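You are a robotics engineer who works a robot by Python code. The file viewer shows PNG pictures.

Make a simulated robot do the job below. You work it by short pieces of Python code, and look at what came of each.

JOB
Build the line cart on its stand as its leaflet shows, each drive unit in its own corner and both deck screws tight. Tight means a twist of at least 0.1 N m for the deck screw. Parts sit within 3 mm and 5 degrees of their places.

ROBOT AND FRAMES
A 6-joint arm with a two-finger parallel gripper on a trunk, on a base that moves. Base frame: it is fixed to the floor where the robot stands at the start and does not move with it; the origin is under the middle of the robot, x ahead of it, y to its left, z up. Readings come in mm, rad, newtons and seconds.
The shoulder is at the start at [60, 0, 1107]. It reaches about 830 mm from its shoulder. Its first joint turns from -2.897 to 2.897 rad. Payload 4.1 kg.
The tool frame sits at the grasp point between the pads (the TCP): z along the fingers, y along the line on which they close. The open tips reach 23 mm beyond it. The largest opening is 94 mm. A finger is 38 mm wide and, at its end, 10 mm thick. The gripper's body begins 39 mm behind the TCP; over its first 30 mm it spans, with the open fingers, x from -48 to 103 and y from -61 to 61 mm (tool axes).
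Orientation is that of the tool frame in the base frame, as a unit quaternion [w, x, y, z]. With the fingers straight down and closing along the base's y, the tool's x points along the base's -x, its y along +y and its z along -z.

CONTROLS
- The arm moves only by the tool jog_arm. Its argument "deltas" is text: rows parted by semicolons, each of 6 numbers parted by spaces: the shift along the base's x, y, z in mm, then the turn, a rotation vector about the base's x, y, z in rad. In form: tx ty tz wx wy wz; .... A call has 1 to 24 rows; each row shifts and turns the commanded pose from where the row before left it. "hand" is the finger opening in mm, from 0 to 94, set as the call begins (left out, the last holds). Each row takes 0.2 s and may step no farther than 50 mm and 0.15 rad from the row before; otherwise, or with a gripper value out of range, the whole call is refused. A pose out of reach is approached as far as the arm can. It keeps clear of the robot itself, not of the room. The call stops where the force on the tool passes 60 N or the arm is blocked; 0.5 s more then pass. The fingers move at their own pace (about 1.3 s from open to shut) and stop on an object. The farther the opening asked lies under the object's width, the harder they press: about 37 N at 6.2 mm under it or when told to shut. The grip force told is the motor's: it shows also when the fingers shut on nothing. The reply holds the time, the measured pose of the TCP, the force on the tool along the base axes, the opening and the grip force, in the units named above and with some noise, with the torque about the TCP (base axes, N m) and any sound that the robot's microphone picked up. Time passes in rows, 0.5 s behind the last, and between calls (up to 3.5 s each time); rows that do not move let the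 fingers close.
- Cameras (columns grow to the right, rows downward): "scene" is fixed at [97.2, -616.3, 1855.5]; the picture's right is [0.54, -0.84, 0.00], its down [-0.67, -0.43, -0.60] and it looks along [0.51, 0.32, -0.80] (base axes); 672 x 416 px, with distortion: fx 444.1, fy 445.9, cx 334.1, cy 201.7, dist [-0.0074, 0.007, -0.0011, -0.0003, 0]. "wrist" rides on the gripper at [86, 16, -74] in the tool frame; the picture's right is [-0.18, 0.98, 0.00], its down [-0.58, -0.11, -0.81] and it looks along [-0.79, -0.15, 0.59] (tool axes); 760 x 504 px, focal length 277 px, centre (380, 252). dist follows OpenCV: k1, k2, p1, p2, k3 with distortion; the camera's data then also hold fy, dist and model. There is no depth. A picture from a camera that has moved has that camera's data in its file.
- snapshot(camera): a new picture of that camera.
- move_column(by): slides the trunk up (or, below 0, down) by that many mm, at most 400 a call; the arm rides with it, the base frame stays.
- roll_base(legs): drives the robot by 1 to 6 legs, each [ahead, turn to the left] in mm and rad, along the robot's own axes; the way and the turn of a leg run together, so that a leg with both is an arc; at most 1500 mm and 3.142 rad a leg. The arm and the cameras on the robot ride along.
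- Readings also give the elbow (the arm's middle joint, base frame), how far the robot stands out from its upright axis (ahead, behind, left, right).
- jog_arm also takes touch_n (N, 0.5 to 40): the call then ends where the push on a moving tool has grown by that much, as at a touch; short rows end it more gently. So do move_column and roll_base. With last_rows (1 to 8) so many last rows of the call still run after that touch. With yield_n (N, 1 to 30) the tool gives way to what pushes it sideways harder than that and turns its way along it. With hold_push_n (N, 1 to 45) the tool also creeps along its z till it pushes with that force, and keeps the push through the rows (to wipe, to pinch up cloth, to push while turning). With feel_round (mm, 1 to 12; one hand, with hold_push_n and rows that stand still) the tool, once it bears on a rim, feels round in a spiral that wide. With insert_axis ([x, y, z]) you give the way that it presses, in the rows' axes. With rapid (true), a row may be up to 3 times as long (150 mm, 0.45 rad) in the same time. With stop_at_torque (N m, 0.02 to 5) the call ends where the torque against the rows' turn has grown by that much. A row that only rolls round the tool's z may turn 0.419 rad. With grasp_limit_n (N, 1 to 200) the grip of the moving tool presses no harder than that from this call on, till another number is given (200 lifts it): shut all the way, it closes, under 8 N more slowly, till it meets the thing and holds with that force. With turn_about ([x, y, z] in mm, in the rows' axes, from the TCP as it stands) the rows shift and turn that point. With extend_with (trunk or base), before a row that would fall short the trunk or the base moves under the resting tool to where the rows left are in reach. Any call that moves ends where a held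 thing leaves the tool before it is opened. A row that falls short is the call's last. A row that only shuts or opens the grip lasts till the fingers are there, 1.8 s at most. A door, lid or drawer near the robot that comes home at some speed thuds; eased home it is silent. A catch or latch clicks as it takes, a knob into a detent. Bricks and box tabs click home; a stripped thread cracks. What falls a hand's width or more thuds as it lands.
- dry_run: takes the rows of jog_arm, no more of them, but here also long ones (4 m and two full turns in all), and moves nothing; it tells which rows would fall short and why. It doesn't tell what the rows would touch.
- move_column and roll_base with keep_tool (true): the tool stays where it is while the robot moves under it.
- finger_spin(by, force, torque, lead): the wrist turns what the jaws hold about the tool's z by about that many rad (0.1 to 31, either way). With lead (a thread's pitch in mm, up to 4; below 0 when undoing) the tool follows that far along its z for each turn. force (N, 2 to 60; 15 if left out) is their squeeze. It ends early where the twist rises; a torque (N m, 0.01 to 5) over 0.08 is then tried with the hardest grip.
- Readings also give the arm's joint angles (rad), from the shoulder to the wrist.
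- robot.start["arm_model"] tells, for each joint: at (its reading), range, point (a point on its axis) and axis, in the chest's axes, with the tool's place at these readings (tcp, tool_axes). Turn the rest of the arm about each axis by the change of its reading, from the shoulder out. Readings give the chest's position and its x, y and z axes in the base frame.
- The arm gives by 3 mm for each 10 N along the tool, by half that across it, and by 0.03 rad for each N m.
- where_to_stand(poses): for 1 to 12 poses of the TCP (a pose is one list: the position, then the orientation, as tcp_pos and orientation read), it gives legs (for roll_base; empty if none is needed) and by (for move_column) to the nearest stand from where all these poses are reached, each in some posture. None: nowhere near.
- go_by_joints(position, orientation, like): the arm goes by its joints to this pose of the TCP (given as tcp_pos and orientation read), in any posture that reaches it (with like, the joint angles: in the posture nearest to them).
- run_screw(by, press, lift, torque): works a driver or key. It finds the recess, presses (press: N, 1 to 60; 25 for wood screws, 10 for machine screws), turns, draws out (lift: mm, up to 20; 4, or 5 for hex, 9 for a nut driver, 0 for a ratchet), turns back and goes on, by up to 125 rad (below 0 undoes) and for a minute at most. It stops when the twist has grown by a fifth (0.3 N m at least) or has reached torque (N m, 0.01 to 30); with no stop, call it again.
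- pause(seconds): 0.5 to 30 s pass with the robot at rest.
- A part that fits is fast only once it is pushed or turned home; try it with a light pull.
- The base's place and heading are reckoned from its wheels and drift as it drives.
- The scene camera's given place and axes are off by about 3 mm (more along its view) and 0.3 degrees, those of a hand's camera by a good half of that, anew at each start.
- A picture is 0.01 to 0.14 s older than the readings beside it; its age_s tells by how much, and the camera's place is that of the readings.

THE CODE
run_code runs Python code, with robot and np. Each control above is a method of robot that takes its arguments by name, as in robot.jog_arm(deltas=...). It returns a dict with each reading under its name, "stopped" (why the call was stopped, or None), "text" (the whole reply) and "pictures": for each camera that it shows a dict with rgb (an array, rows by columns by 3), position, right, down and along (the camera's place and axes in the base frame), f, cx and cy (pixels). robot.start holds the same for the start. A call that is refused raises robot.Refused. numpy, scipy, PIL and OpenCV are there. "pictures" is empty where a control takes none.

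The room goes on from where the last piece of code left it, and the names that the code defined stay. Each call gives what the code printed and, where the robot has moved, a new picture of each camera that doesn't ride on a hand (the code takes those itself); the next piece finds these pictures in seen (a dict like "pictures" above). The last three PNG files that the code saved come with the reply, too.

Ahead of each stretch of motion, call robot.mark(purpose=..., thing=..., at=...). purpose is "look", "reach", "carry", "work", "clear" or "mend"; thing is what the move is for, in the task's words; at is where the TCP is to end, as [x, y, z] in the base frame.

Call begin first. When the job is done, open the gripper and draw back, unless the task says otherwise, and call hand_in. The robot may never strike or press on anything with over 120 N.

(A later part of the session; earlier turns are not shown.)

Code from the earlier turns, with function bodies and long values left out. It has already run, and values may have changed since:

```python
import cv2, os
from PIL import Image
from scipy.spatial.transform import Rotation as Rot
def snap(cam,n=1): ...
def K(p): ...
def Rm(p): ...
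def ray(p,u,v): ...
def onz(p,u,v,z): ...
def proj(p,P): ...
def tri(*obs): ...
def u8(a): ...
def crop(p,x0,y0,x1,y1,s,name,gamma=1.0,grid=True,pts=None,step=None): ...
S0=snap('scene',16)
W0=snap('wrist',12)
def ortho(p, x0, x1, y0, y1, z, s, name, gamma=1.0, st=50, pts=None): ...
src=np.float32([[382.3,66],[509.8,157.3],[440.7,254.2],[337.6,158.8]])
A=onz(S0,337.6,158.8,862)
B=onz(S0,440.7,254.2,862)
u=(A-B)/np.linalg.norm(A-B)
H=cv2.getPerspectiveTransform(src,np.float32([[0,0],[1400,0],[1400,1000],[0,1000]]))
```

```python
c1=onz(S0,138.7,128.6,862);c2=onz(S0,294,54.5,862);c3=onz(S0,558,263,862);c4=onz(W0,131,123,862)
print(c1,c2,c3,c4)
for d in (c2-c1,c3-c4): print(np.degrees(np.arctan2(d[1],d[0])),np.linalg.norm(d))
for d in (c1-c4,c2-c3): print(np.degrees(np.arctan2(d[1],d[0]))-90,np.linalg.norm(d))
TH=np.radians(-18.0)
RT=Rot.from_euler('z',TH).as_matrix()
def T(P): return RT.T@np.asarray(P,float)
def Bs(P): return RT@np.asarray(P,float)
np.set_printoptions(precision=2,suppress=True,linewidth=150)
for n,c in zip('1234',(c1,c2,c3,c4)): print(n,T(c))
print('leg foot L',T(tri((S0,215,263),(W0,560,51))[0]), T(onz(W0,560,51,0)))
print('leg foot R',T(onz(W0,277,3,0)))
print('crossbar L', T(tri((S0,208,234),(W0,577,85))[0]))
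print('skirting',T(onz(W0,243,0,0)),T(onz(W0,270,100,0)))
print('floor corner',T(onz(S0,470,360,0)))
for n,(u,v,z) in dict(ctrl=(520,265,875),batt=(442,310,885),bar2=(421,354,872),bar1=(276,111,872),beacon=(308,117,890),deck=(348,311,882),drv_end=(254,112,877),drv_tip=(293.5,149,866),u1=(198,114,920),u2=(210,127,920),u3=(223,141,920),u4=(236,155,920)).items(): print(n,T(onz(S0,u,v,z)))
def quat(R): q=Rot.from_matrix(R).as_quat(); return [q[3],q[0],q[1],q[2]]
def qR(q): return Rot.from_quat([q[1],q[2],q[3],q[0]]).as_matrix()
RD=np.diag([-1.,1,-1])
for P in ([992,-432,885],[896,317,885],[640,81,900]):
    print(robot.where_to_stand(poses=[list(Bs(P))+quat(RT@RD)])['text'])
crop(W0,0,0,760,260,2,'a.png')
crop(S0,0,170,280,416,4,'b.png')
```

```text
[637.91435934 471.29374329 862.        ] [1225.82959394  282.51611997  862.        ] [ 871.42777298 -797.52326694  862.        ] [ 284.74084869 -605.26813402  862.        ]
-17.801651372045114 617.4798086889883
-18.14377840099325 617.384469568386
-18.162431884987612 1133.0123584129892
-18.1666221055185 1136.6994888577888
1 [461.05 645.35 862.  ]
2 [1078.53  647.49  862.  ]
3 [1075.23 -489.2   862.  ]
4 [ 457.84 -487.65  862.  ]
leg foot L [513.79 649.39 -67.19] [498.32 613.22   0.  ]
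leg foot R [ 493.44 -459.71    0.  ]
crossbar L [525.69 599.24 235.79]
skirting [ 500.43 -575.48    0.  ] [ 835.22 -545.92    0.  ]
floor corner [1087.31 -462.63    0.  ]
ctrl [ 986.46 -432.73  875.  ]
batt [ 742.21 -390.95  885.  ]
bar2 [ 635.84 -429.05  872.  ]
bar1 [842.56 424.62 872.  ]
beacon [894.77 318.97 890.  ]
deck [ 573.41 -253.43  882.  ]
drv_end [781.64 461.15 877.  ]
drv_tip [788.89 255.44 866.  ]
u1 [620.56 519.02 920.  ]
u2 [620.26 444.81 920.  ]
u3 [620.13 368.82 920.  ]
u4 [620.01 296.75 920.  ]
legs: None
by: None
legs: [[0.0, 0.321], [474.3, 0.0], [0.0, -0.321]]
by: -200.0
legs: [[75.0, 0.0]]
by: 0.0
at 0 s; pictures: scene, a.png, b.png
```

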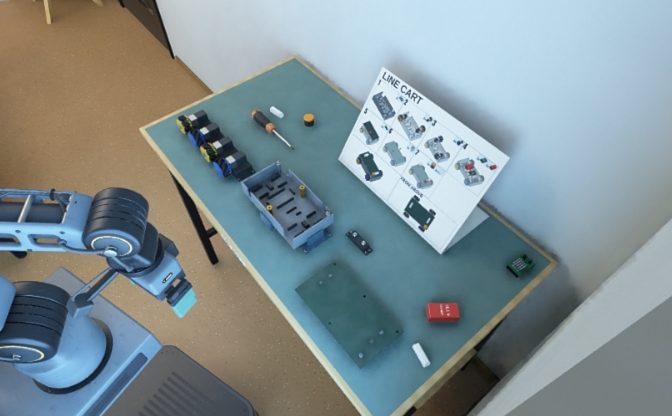

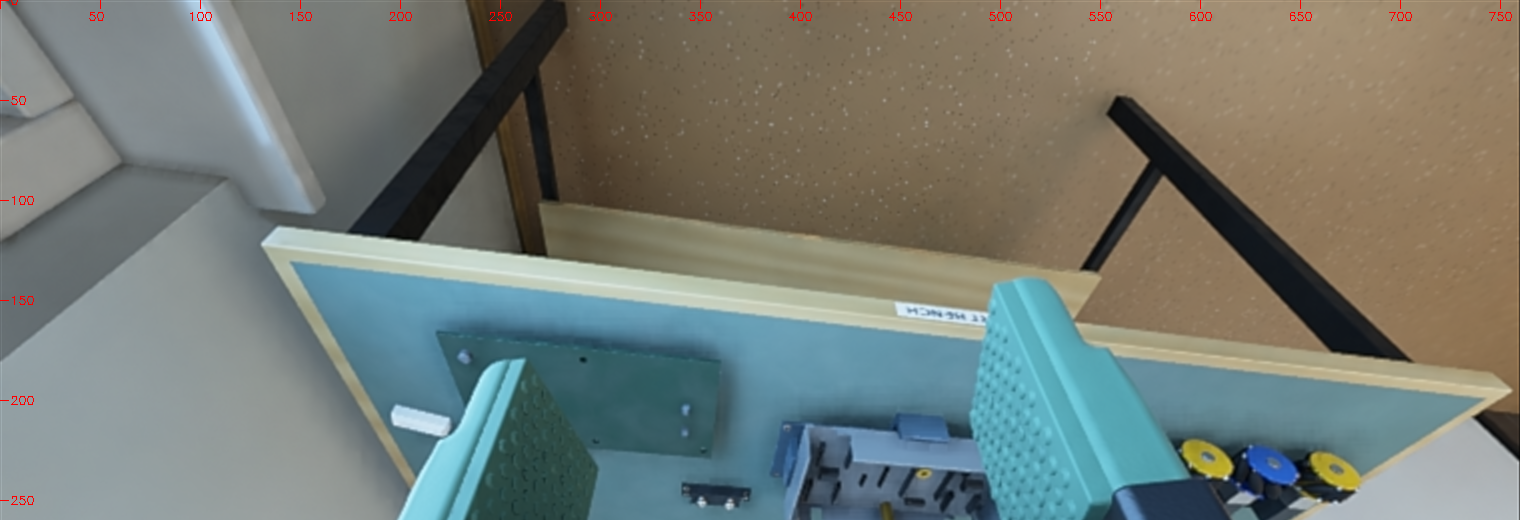

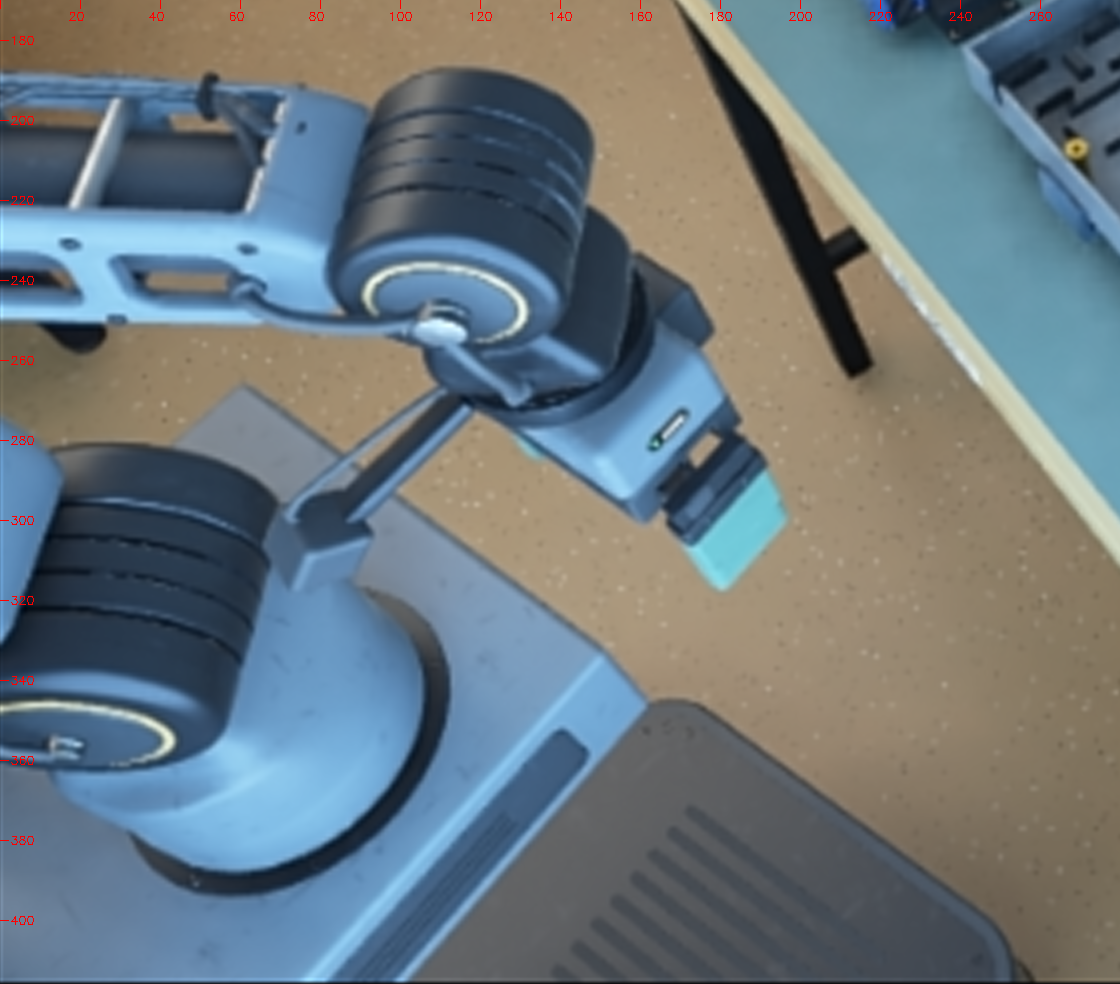

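```python
from scipy.optimize import least_squares
TH=np.radians(-18.15); RT=Rot.from_euler('z',TH).as_matrix()
AM=robot.start['arm_model']
J_at=np.array(AM['at']);J_pt=np.array(AM['point']);J_ax=np.array(AM['axis']);J_rg=np.array(AM['range'])
IDX=[0,1,3,4,5,6]
def fk(q,allp=False):
    R=np.eye(3);t=np.zeros(3);pts=[]
    for i in range(7):
        pts.append(R@J_pt[i]+t)
        if i==2: continue
        Ri=Rot.from_rotvec(J_ax[i]/np.linalg.norm(J_ax[i])*(q[i]-J_at[i])).as_matrix()
        ti=J_pt[i]-Ri@J_pt[i]
        t=R@ti+t;R=R@Ri
    P=R@np.array(AM['tcp'])+t; Rt=R@np.array(AM['tool_axes']).T
    return (P,Rt,np.array(pts)) if allp else (P,Rt)
def ik(P,R,q0=None):
    q0=np.array(J_at if q0 is None else q0,float)
    def f(x):
        q=np.zeros(7);q[IDX]=x;p,r=fk(q)
        return np.r_[p-P,300*Rot.from_matrix(r@R.T).as_rotvec()]
    lo,hi=J_rg[IDX,0],J_rg[IDX,1]
    s=least_squares(f,np.clip(q0[IDX],lo+1e-4,hi-1e-4),bounds=(lo,hi))
    q=np.zeros(7);q[IDX]=s.x
    return q,np.linalg.norm(s.fun)
def Rz(d): return Rot.from_euler('z',d,degrees=True).as_matrix()
def Ry(d): return Rot.from_euler('y',d,degrees=True).as_matrix()
def Rx(d): return Rot.from_euler('x',d,degrees=True).as_matrix()
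def ori(yaw=0,tilt=0,roll=0):
    # bench frame; tilt>0: fingers point ahead (along yaw); roll about tool z
    return Rz(yaw)@Ry(-tilt)@RD@Rz(roll)
def ikT(P,R,stand,q0=None):
    a,b,h,z=stand
    Rc=Rz(h); return ik(Rc.T@(np.array(P,float)-[a,b,z]),Rc.T@R,q0)
q=J_at.copy();q[3]=0.035;print(np.linalg.norm(fk(q,True)[2][5]-J_pt[1]))
qn=np.array([0,0.5,0,1.3,0,1.3,0])
for st in ([200,200,0,1108],[250,200,0,1108],[250,100,0,1108],[260,0,0,1108],[270,-200,0,1108]):
    print(st)
    for n,P,R in [('u1',[600,519,910],ori()),('u1 up',[600,519,1000],ori()),('u4',[600,297,910],ori()),('NL',[590,160,900],ori()),('NR',[590,0,900],ori()),('FL',[690,160,900],ori(180)),('FR',[690,0,900],ori(180)),('ctrl',[986,-433,885],ori()),('ctrl30',[986,-433,885],ori(0,30)),('batt',[742,-391,885],ori()),('bar2',[636,-429,885],ori()),('bar1',[842,425,885],ori()),('beacon',[895,319,885],ori())]:
        q,e=ikT(P,R,st,qn);print('  ',n,q,round(e,1))
```

```text
650.2401481378598
[200, 200, 0, 1108]
   u1 [-0.75  0.69  0.    1.77 -0.    0.68  0.75] 0.0
   u1 up [-0.75  0.51  0.    1.75  0.    0.88  0.75] 0.0
   u4 [-0.28  0.46  0.    2.22 -0.    0.46  0.28] 0.0
   NL [ 0.12  0.45  0.    2.29 -0.    0.4  -0.12] 0.0
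   NR [ 0.54  0.55  0.    2.1  -0.    0.5  -0.54] 0.0
   FL [ 0.04  0.63  0.    1.94 -0.16  0.56 -3.  ] 30.2
   FR [ 0.32  0.7   0.    1.89 -0.43  0.49 -3.  ] 77.6
   ctrl [ 0.72  1.52  0.    0.22 -0.    0.98 -0.72] 271.1
   ctrl30 [ 0.77  1.56  0.    0.22  0.45  0.71 -0.95] 223.3
   batt [ 0.89  1.52  0.    0.22 -0.    1.24 -0.89] 95.8
   bar2 [ 1.03  1.52  0.    0.22  0.    1.28 -1.03] 70.0
   bar1 [-0.37  1.23  0.    0.8   0.    1.11  0.37] 0.0
   beacon [-0.19  1.39  0.    0.48  0.    1.27  0.19] 0.0
[250, 200, 0, 1108]
   u1 [-0.83  0.61  0.    1.92 -0.    0.61  0.83] 0.0
   u1 up [-0.83  0.42  0.    1.9   0.    0.82  0.83] 0.0
   u4 [-0.32  0.37  0.    2.39 -0.    0.38  0.32] 0.0
   NL [ 0.14  0.37  0.    2.47 -0.    0.31 -0.14] 0.0
   NR [ 0.62  0.47  0.    2.25 -0.    0.42 -0.62] 0.0
   FL [ 0.05  0.54  0.    2.13 -0.18  0.46 -3.  ] 27.0
   FR [ 0.37  0.62  0.    2.06 -0.49  0.39 -3.  ] 72.0
   ctrl [ 0.75  1.52  0.    0.22 -0.    1.02 -0.75] 238.3
   ctrl30 [ 0.81  1.56  0.    0.22  0.46  0.76 -0.99] 191.2
   batt [ 0.94  1.52  0.    0.22  0.    1.28 -0.94] 69.4
   bar2 [ 1.09  1.52  0.    0.22  0.    1.31 -1.09] 49.0
   bar1 [-0.4   1.04  0.    1.18  0.    0.92  0.4 ] 0.0
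   beacon [-0.2   1.1   0.    1.04  0.    0.99  0.2 ] 0.0
[250, 100, 0, 1108]
   u1 [-0.97  0.79  0.    1.57 -0.    0.78  0.97] 0.0
   u1 up [-0.97  0.63  0.    1.55  0.    0.96  0.97] 0.0
   u4 [-0.6   0.45  0.    2.23 -0.    0.46  0.6 ] 0.0
   NL [-0.21  0.37  0.    2.45 -0.    0.32  0.21] 0.0
   NR [ 0.34  0.39  0.    2.42 -0.    0.34 -0.34] 0.0
   FL [-0.16  0.55  0.    2.1  -0.    0.5  -2.98] 0.0
   FR [ 0.17  0.56  0.    2.12 -0.29  0.44 -3.  ] 43.9
   ctrl [ 0.67  1.52  0.    0.22 -0.    1.11 -0.67] 181.1
   ctrl30 [ 0.73  1.56  0.    0.22  0.42  0.81 -0.9 ] 128.2
   batt [ 0.85  1.53  0.    0.22  0.    1.39 -0.85] 2.1
   bar2 [ 1.02  1.21  0.    0.83  0.    1.1  -1.02] 0.0
   bar1 [-0.55  1.22  0.    0.81  0.    1.11  0.55] 0.0
   beacon [-0.36  1.23  0.    0.8   0.    1.11  0.36] 0.0
[260, 0, 0, 1108]
   u1 [-1.08  1.03  0.    1.11  0.    1.    1.08] 0.0
   u1 up [-1.08  0.89  0.    1.08  0.    1.17  1.08] 0.0
   u4 [-0.81  0.56  0.    2.01 -0.    0.56  0.82] 0.0
   NL [-0.54  0.42  0.    2.36 -0.    0.37  0.54] 0.0
   NR [-0.    0.34  0.    2.51 -0.    0.29  0.  ] 0.0
   FL [-0.41  0.58  0.    2.03 -0.    0.53 -2.73] 0.0
   FR [-0.03  0.52  0.    2.16 -0.1   0.46 -3.  ] 15.0
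   ctrl [ 0.58  1.52  0.    0.22 -0.    1.2  -0.58] 123.3
   ctrl30 [ 0.64  1.56  0.    0.22  0.38  0.86 -0.8 ] 64.4
   batt [ 0.75  1.03  0.    1.2   0.    0.92 -0.75] 0.0
   bar2 [ 0.94  0.9   0.    1.45  0.    0.79 -0.94] 0.0
   bar1 [-0.68  1.52  0.    0.22  0.    1.36  0.68] 18.6
   beacon [-0.51  1.53  0.    0.22  0.    1.38  0.51] 5.2
[270, -200, 0, 1108]
   u1 [-1.21  1.49  0.    0.22  0.    1.27  1.21] 99.4
   u1 up [-1.21  1.37  0.    0.22 -0.    1.38  1.21] 101.7
   u4 [-1.07  0.95  0.    1.27  0.    0.93  1.07] 0.0
   NL [-0.95  0.66  0.    1.87 -0.    0.61  0.95] 0.0
   NR [-0.66  0.44  0.    2.31 -0.    0.39  0.66] 0.0
   FL [-0.79  0.81  0.    1.57 -0.    0.76 -2.36] 0.0
   FR [-0.51  0.6   0.    2.   -0.    0.55 -2.63] 0.0
   ctrl [ 0.34  1.52  0.    0.22  0.    1.33 -0.34] 38.4
   ctrl30 [ 0.39  1.22  0.    0.89  0.36  0.57 -0.65] 0.0
   batt [ 0.43  0.72  0.    1.82 -0.    0.6  -0.43] 0.0
   bar2 [ 0.64  0.58  0.    2.11 -0.    0.45 -0.64] 0.0
   bar1 [-0.88  1.52  0.    0.22 -0.    1.18  0.88] 135.1
   beacon [-0.74  1.52  0.    0.22  0.    1.23  0.74] 99.7
at 0 s; pictures: none, as the robot has not moved
```

```python
LOG=[]
ST={}
def upd(r,show=True):
    LOG.append({k:v for k,v in r.items() if k!='pictures'})
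    ST['P']=T(r['tcp_pos']);ST['R']=RT.T@qR(r['orientation']);ST['r']=r
    if show:
        print('t',r['t'],'P',ST['P'],'z',ST['R'][:,2].round(3),'yaw',round(np.degrees(np.arctan2(-ST['R'][0,1],ST['R'][1,1])),2),'F',T(r['contact_force']),'M',T(r['moment']),'gap',r['finger_gap'],'gf',r['gripper_force'],'stop',r['stopped'])
        for k in r:
            if k not in robot.start: print('   ',k,':',r[k])
    return r
def toT(p):
    q=dict(p)
    for k in ['position','right','down','along']: q[k]=T(p[k])
    return q
def mark(purpose,thing,at): robot.mark(purpose=purpose,thing=thing,at=[float(x) for x in Bs(at)])
PICS={}
def wpic(name,n=6):
    p=toT(snap('wrist',n));p['P']=ST['P'].copy();p['R']=ST['R'].copy();PICS[name]=p;return p
def spic(name,n=10):
    p=toT(snap('scene',n));PICS[name]=p;return p
S0T=toT(S0);W0T=toT(W0)
mark('reach','bench with the cart stand',T([419,-201,1201]))
r=upd(robot.roll_base(legs=[[200,0]]));print(r['text'])
W1=wpic('W1');S1=spic('S1')
crop(W1,0,0,760,400,2,'a.png')
crop(S1,0,100,380,416,3.5,'b.png')
```

```text
t 1.6 P [ 455.82  -62.73 1200.1 ] z [ 0.  0. -1.] yaw 18.26 F [-1.17 -0.28  0.  ] M [ 0.03 -0.03  0.02] gap 94.0 gf 0.1 stop None
t: 1.6
tcp_pos: [413.6, -201.6, 1200.1]
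orientation: [0.0, -0.001, 1.0, 0.0]
contact_force: [-1.2, 0.1, 0.0]
moment: [0.02, -0.04, 0.02]
finger_gap: 94.0
gripper_force: 0.1
joint angles: [0.901, -0.374, 0.0, 2.149, 0.0, 1.367, -0.901]
elbow: [203.6, 62.8, 1412.7]
trunk travel left (down, up): [-537.0, 53.0]
robot x, y, heading: [194.6, 3.8, 0.002]
stands out: [271.0, 255.0, 271.0, 268.0]
chest position: [194.2, -0.4, 1106.4]
chest axes: [[1.0, 0.0016, 0.0006], [-0.0016, 1.0, 0.0], [-0.0006, 0.0, 1.0]]
at 2 s; pictures: scene, a.png, b.png
```

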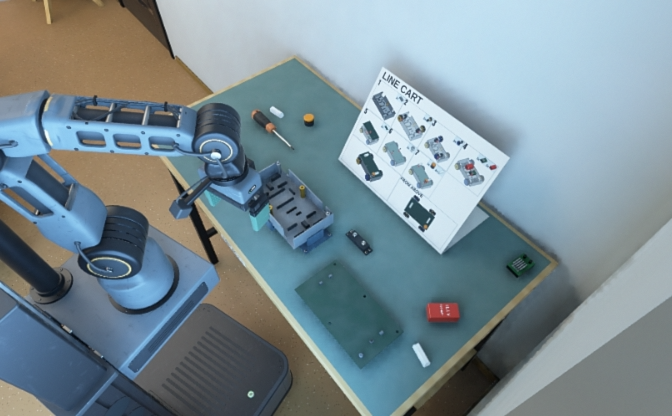

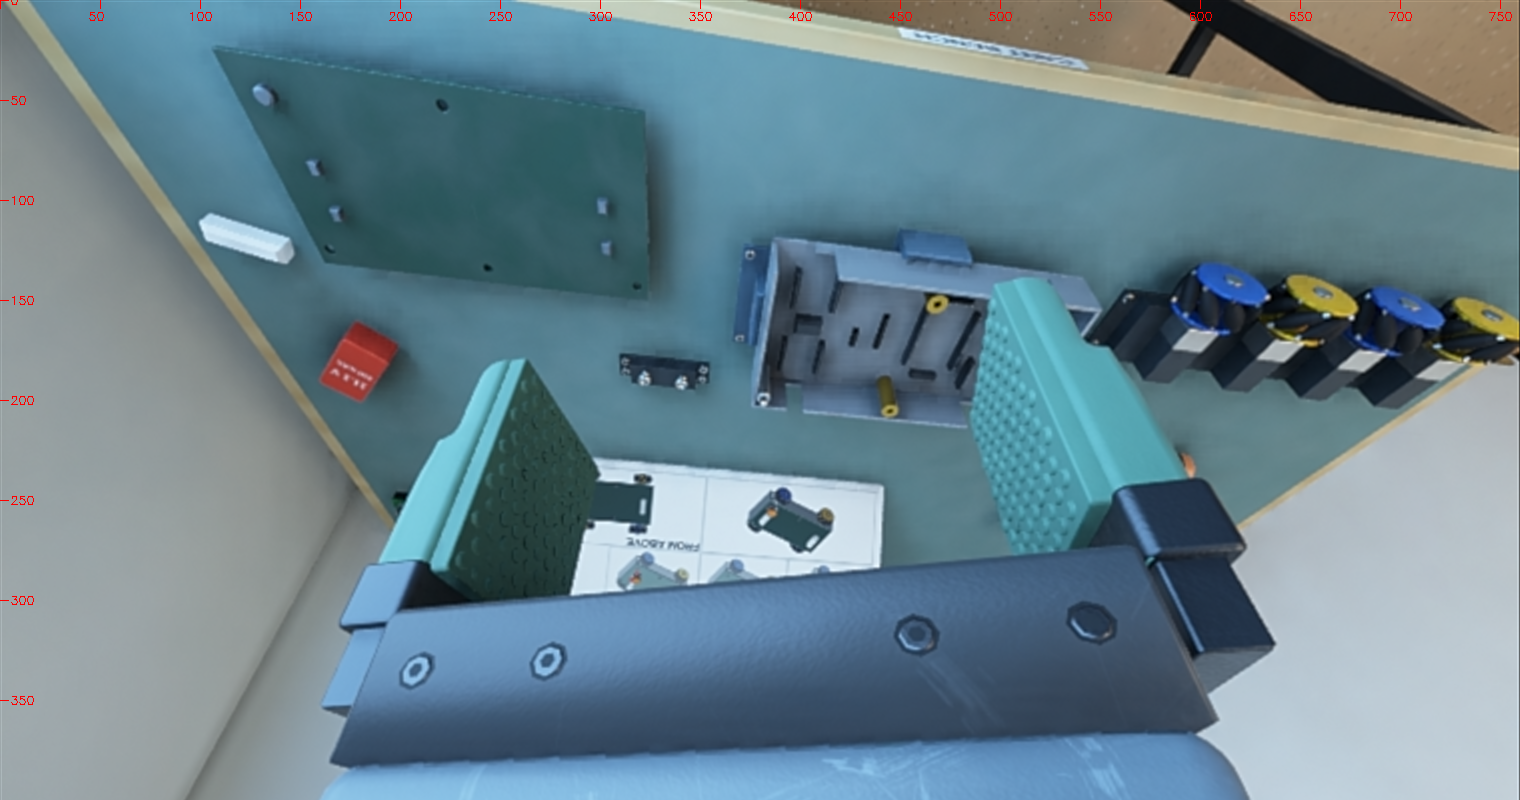

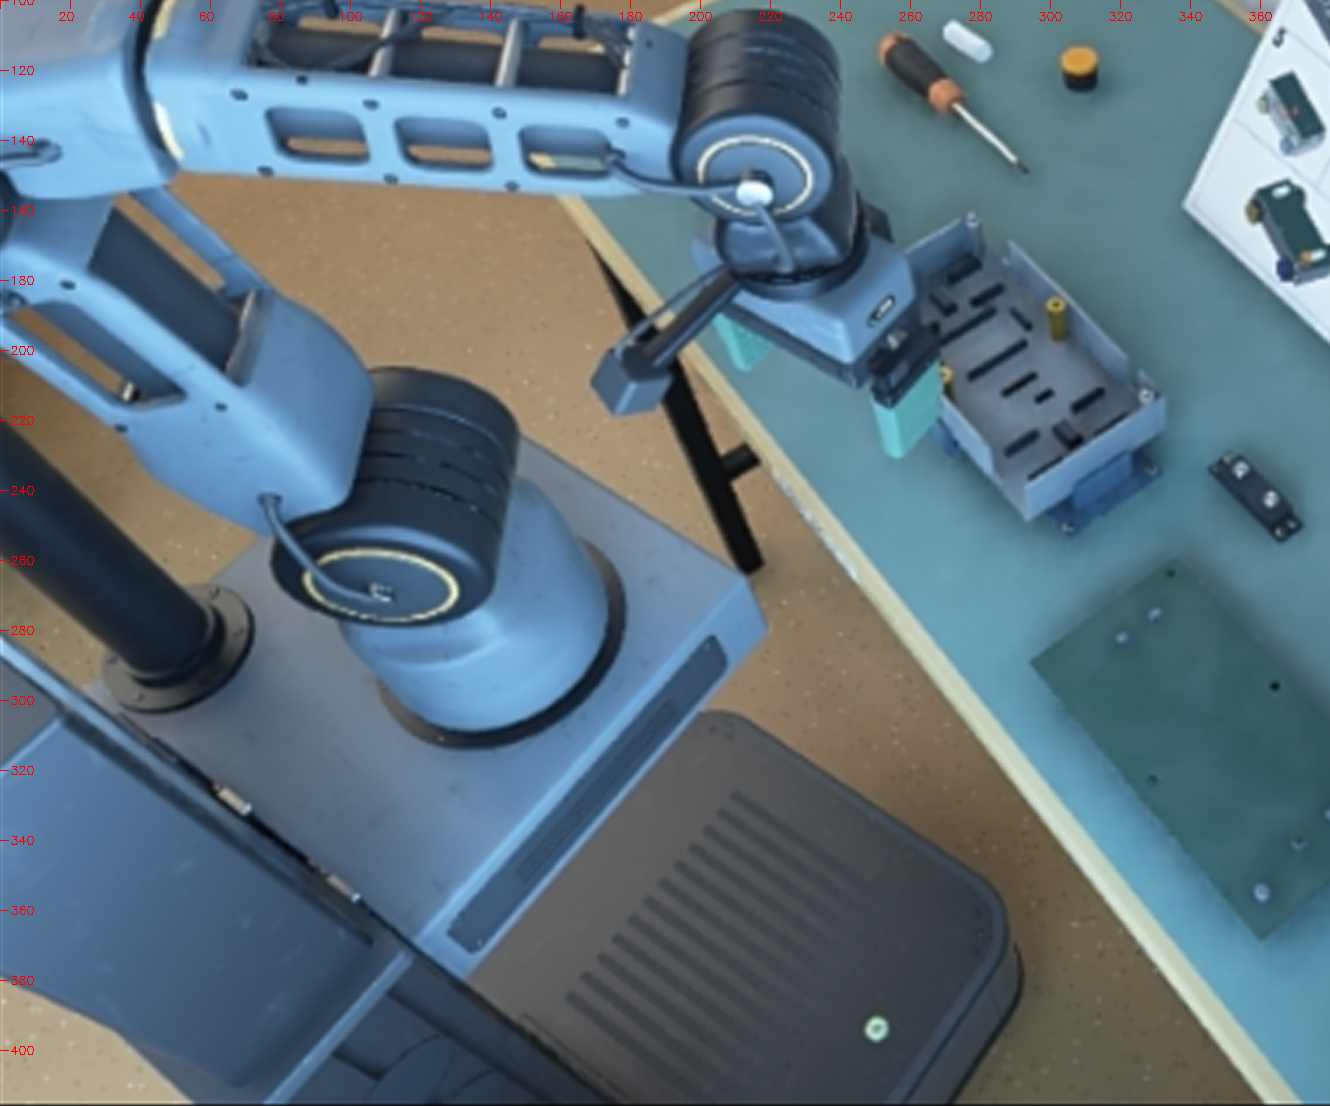

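```python
S1r=dict(S0);S1r['position']=S0['position']-np.array([194.4,0,0])
X,e=tri((S0,151,333.5),(S1r,213,264));print('platform FR top',X,e)
r_=ray(S1r,219.3,280);t=(X[1]-S1r['position'][1])/r_[1];print('bottom',S1r['position']+t*r_)
print('base corner',tri((S0,166,345),(S1r,203,303)))
print('deck NR',tri((W0T,218.5,165.5),(W1,107,23)),tri((S0T,360,368.5),(W1,107,23)))
print('deck NL',tri((W0T,360,180.3),(W1,322.5,55.5)),tri((S0T,294.2,289),(W1,322.5,55.5)))
print('deck FL hole',tri((W0T,351.5,225),(W1,318.3,143)),tri((S0T,334.3,263.7),(W1,318.3,143)))
print('post near',tri((W0T,461.6,236.5),(W1,468.5,152)),tri((S0T,269,207),(W1,468.5,152)))
print('post far',tri((W0T,445.2,265.3),(W1,445.2,205.3)),tri((S0T,301.7,187.2),(W1,445.2,205.3)))
crop(W1,90,10,370,210,5,'a.png',gamma=0.7)
crop(W1,540,115,760,215,7,'b.png',gamma=0.6)
ortho(S0T,540,740,-80,240,890,4,'c.png',gamma=0.8,st=20)
```

```text
platform FR top [ 177.06 -108.49  947.07] [array([-0.3, -0.2]), array([0.2, 0.2])]
bottom [ 174.75 -108.49  871.97]
base corner (array([236.83, 197.36, 256.67]), [array([0.1, 0.1]), array([-0.1, -0.1])])
deck NR (array([ 509.88, -369.28,  878.31]), [array([-0.1,  0. ]), array([ 0.1, -0.1])]) (array([ 509.46, -367.34,  881.17]), [array([-0.2,  0.2]), array([0.3, 0.6])])
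deck NL (array([ 510.68, -128.19,  876.58]), [array([ 0.4, -0.1]), array([-0.5,  0.1])]) (array([ 510.23, -127.06,  879.22]), [array([-0.2,  0.2]), array([0.1, 0.7])])
deck FL hole (array([ 630.85, -138.02,  878.36]), [array([ 0., -0.]), array([-0.1,  0. ])]) (array([ 627.02, -136.91,  884.33]), [array([-0. ,  0.1]), array([0. , 0.1])])
post near (array([588.86,  83.35, 920.53]), [array([0.3, 0. ]), array([-0.4, -0. ])]) (array([586.98,  82.71, 923.82]), [array([-0. ,  0.1]), array([0.1, 0.1])])
post far (array([699.33,  85.89, 916.86]), [array([0.1, 0. ]), array([-0.1, -0. ])]) (array([693.24,  82.95, 923.04]), [array([-0. , -0.1]), array([-0.1, -0.2])])
at 2 s; pictures: a.png, b.png, c.png
```

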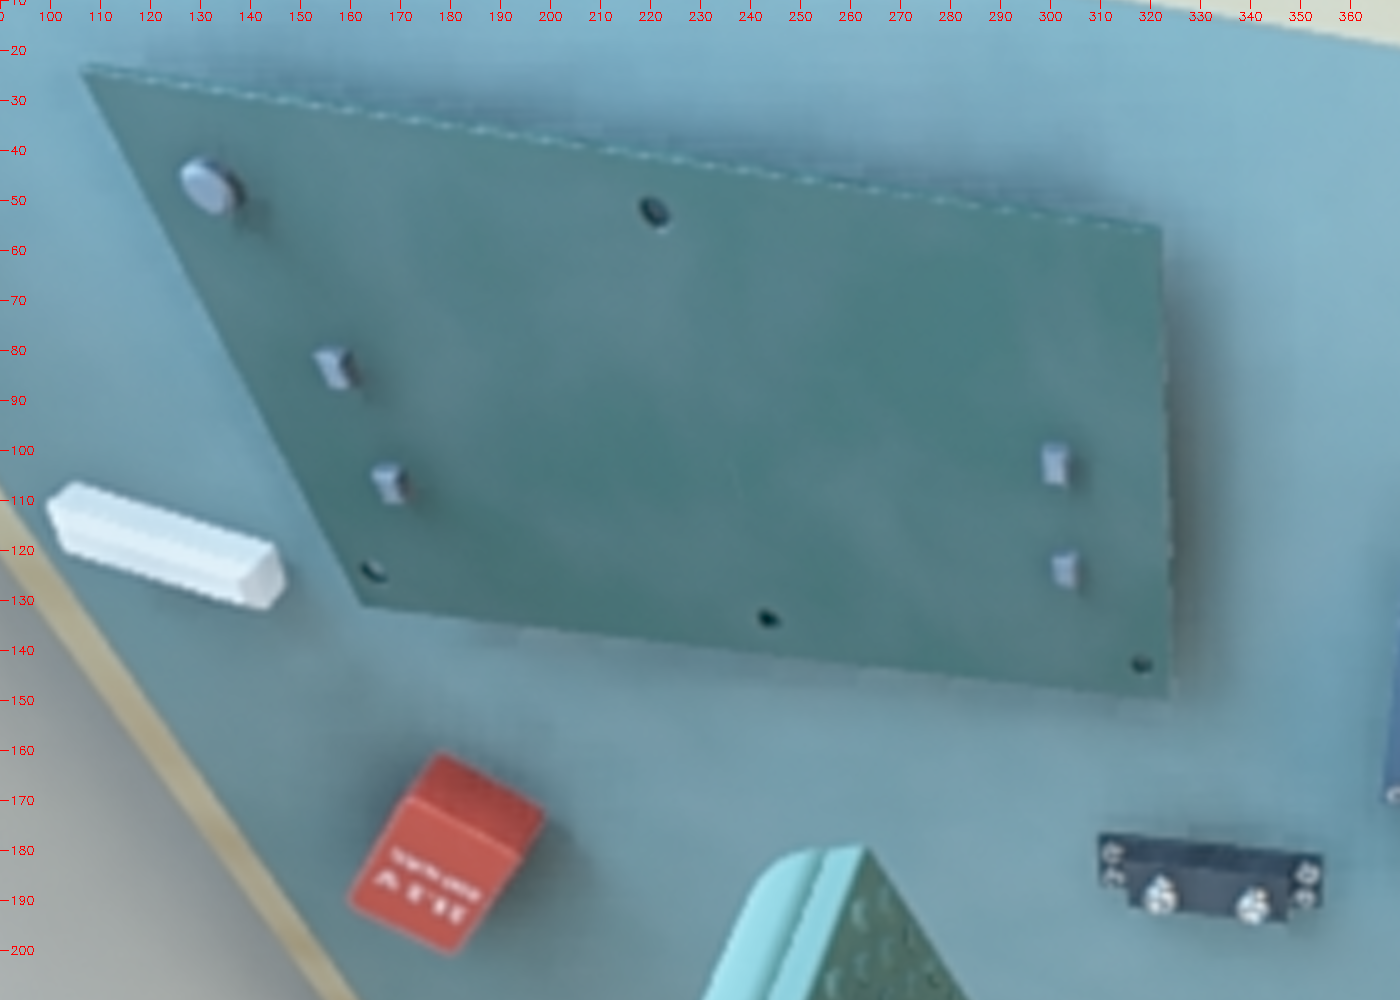

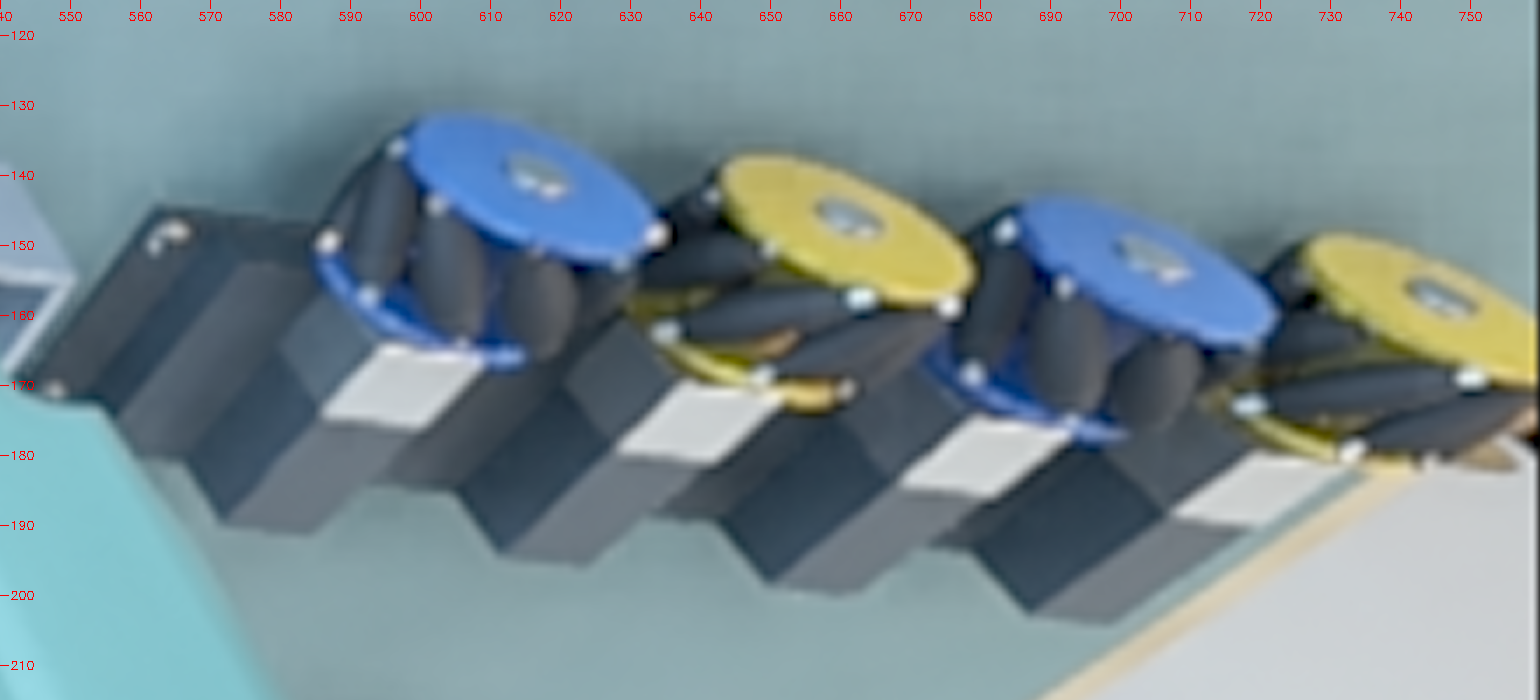

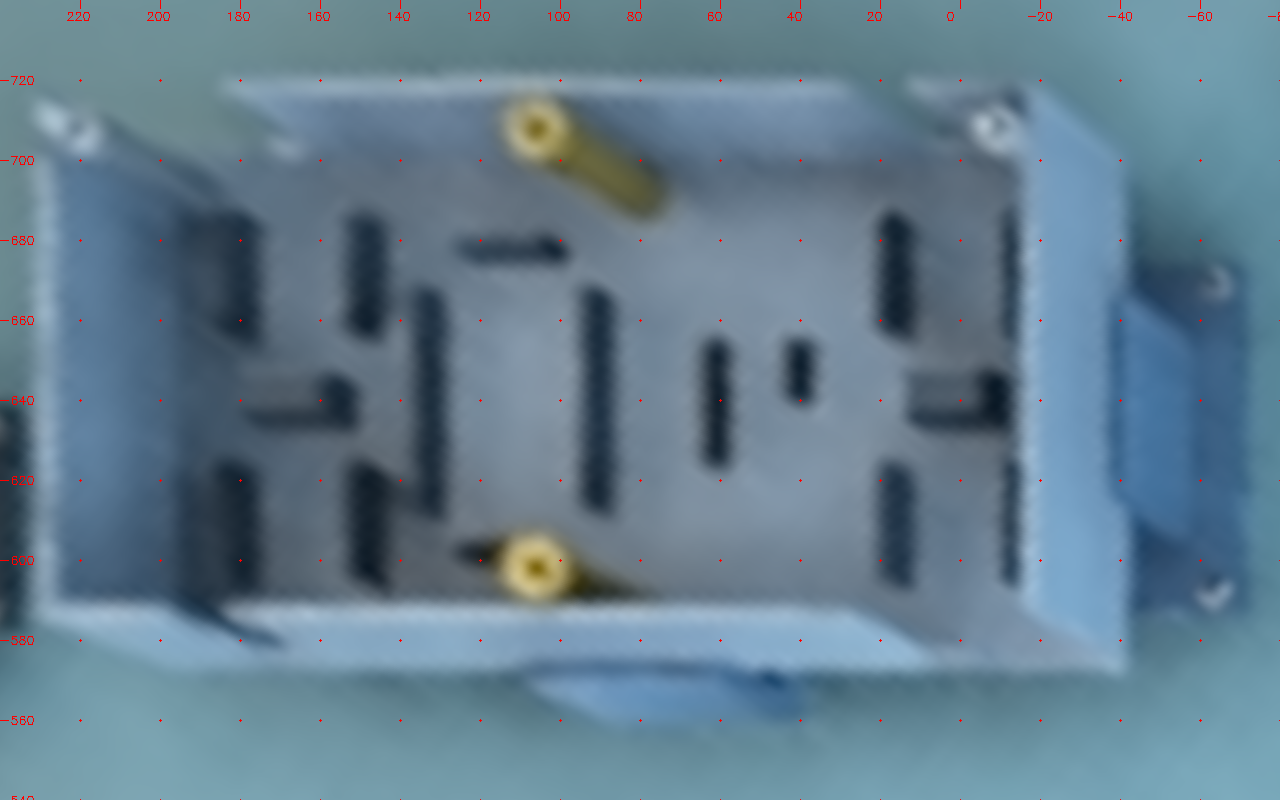

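```python
CMD={'P':ST['P'].copy(),'R':ST['R'].copy()}
def sync(): CMD['P']=ST['P'].copy();CMD['R']=ST['R'].copy()
def plan(wps,step=45,rstep=0.14,blend=40,ease=True,start=None):
    P0,R0=start or (CMD['P'],CMD['R'])
    Ps=[np.array(P0,float)]+[np.array(w[0],float) for w in wps];Rs=[R0]
    for w in wps: Rs.append(Rs[-1] if w[1] is None else w[1])
    N=200;dP=[];dR=[]
    L=[np.linalg.norm(Ps[i+1]-Ps[i]) for i in range(len(wps))]
    for i in range(len(wps)):
        rv=Rot.from_matrix(Rs[i+1]@Rs[i].T).as_rotvec()
        for t in np.arange(N)/N:
            dP.append(Ps[i]+t*(Ps[i+1]-Ps[i]));dR.append(Rot.from_rotvec(rv*t).as_matrix()@Rs[i])
    dP.append(Ps[-1]);dR.append(Rs[-1]);dP=np.array(dP)
    for i in range(1,len(wps)):
        bl=min(blend,L[i-1]*0.45,L[i]*0.45)
        if bl<0.5: continue
        n0=max(1,int(bl/L[i-1]*N));n1=max(1,int(bl/L[i]*N))
        A=dP[i*N-n0].copy();C=dP[i*N+n1].copy()
        for k in range(-n0,n1+1):
            t=0.5+0.5*(k/n0 if k<0 else k/n1)
            dP[i*N+k]=(1-t)**2*A+2*t*(1-t)*Ps[i]+t*t*C
    RR=Rot.from_matrix(np.array(dR))
    c=np.maximum(np.linalg.norm(np.diff(dP,axis=0),axis=1)/step,(RR[1:]*RR[:-1].inv()).magnitude()/rstep)
    s=np.r_[0,np.cumsum(c)];tot=s[-1]
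    n=1
    while True:
        w=np.ones(n)
        if ease and n>=3: w[0]=0.5;w[-1]=0.4
        if ease and n>=6: w[-2]=0.75
        if w.sum()>=tot: break
        n+=1
    ss=np.cumsum(w)/w.sum()*tot
    out=[]
    for v in ss:
        x=np.interp(v,s,np.arange(len(s))) if tot>1e-9 else len(s)-1
        k=min(int(x),len(s)-2);f=x-k
        out.append((dP[k]*(1-f)+dP[k+1]*f,Rot.from_rotvec((RR[k+1]*RR[k].inv()).as_rotvec()*f).as_matrix()@dR[k]))
    out[-1]=(Ps[-1],Rs[-1])
    rows=[];p,R=Ps[0],Rs[0]
    for P_,R_ in out:
        rows.append(np.r_[Bs(P_-p),Bs(Rot.from_matrix(R_@R.T).as_rotvec())]);p,R=P_,R_
    return rows,out
def txt(rows): return '; '.join(' '.join(['%.3f'%v for v in r[:3]]+['%.5f'%v for v in r[3:]]) for r in rows)
def stand():
    r=ST['r'];c=T(r['chest position']);x=T(r['chest axes'][0]);return [c[0],c[1],np.degrees(np.arctan2(x[1],x[0])),c[2]]
def check(wps,**k):
    rows,out=plan(wps,**k);q=np.array(ST['r']['joint angles']);qs=[];es=[]
    for P_,R_ in out:
        q,e=ikT(P_,R_,stand(),q);qs.append(q);es.append(e)
    qs=np.array(qs);print('rows',len(rows),'maxerr',round(max(es),1),'qmin',qs.min(0),'qmax',qs.max(0),'qend',qs[-1]);return max(es)
def go(wps,step=45,rstep=0.14,blend=40,ease=True,pre=0,post=0,show=True,**kw):
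    rows,out=plan(wps,step,rstep,blend,ease)
    rows=[np.zeros(6)]*pre+rows+[np.zeros(6)]*post
    for i in range(0,len(rows),24):
        r=upd(robot.jog_arm(deltas=txt(rows[i:i+24]),**kw),show)
        kw.pop('hand',None)
        if r['stopped']: sync();return r
    CMD['P'],CMD['R']=out[-1][0].copy(),out[-1][1].copy()
    return r
print(stand())
wp=[([600,20,1010],ori(50)),([630,130,1000],ori(100)),([600,369,985],ori(180))]
check(wp)
mark('reach','yellow drive unit',[600,369,930])
go(wp[:1]);W2=wpic('W2')
crop(W2,0,0,760,380,2,'a.png',gamma=0.8)
```

```text
[np.float64(184.662036327817), np.float64(60.11432723788896), np.float64(18.24167316899321), np.float64(1106.4)]
rows 24 maxerr 0.0 qmin [-0.36 -0.34  0.    1.78 -0.    0.77 -2.46] qmax [ 0.85  0.52  0.    2.23  0.    1.31 -0.9 ] qend [-0.36  0.52  0.    1.78  0.    0.84 -2.46]
t 3.5 P [ 601.07   20.66 1010.2 ] z [-0.  0. -1.] yaw 49.95 F [ 0.03 -0.1   0.1 ] M [ 0.02 -0.03  0.01] gap 94.0 gf 0.1 stop None
    joints allow a turn about the tool's z of : [4.014, -1.92]
at 3 s; pictures: scene, a.png
```

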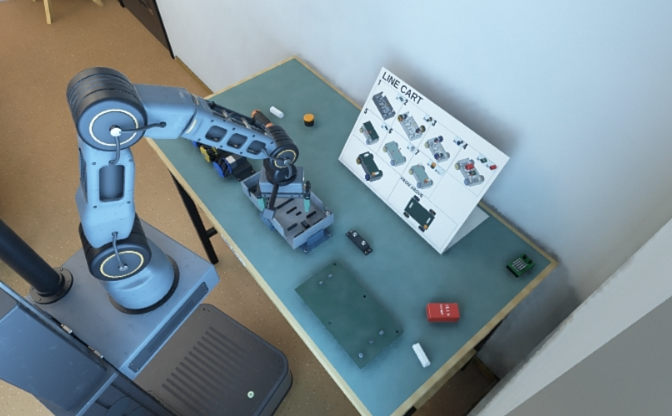

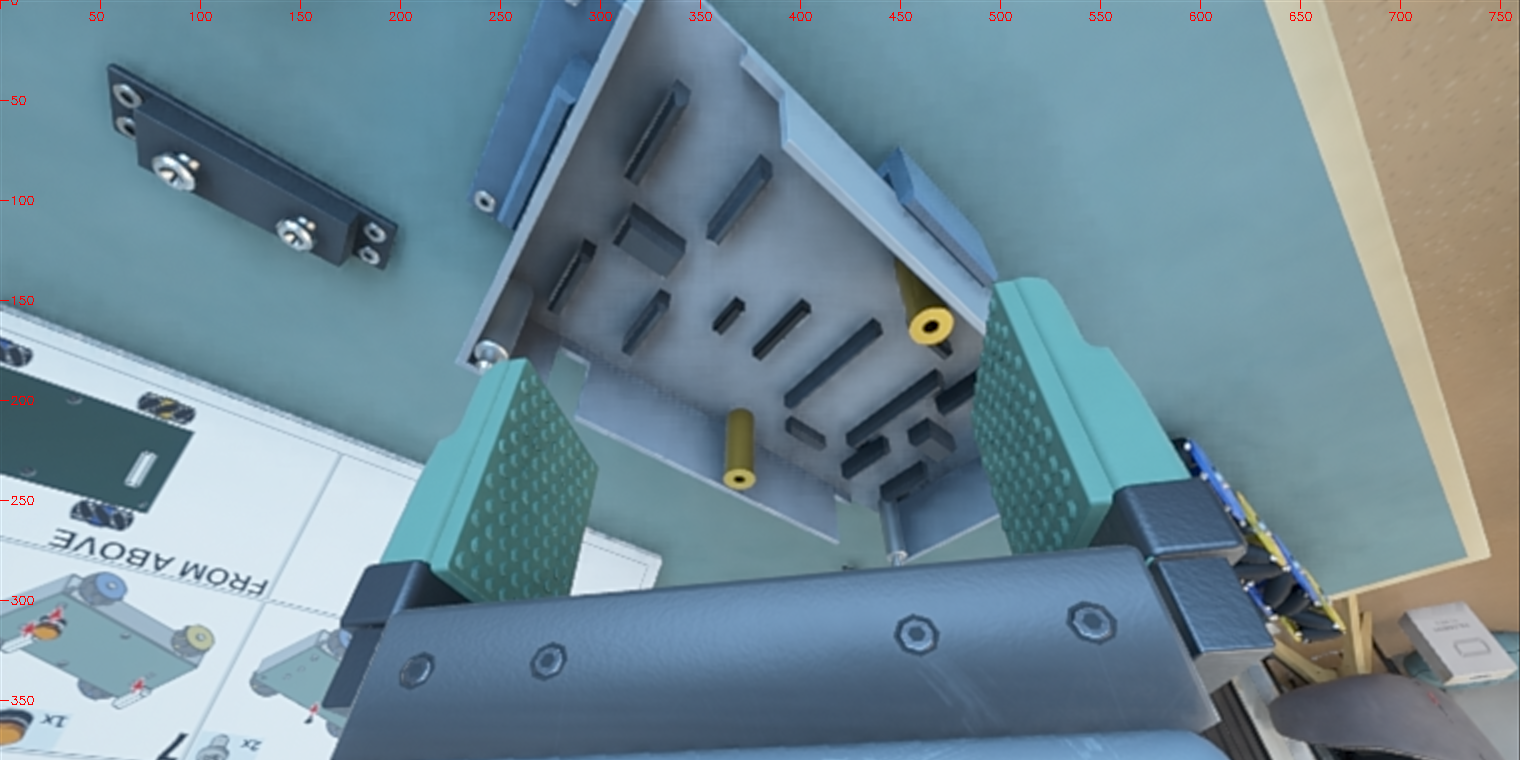

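```python
LA=T([870.97,-134.35,862]);LB=T([734.59,-534.88,862]);LU=T([143,-48.7,262.2])
def leaflet(p,name,u0=0,u1=1,v0=0,v1=1,W=1400):
    Hh=int(W*(v1-v0)/(u1-u0)/1.4)
    U,V=np.meshgrid(np.linspace(u0,u1,W),np.linspace(v0,v1,Hh))
    P=LA+LU+U[...,None]*(LB-LA)-V[...,None]*LU
    uv=proj(p,P).astype(np.float32)
    Image.fromarray(u8(cv2.remap(p['rgb'].astype(np.float32),uv[...,0],uv[...,1],cv2.INTER_CUBIC))).save(name)
leaflet(W2,'a.png')
crop(W2,220,0,520,290,5,'b.png',gamma=0.7)
go([([630,140,1000],ori(105))]);W3=wpic('W3')
crop(W3,0,0,760,380,2,'c.png',gamma=0.8)
```

```text
t 5.7 P [ 629.53  141.23 1003.4 ] z [-0. -0. -1.] yaw 105.15 F [-0.03  0.41 -0.5 ] M [ 0.01  0.01 -0.03] gap 94.0 gf 0.0 stop None
    joints allow a turn about the tool's z of : [4.538, -1.222]
at 6 s; pictures: scene, a.png, b.png, c.png
```

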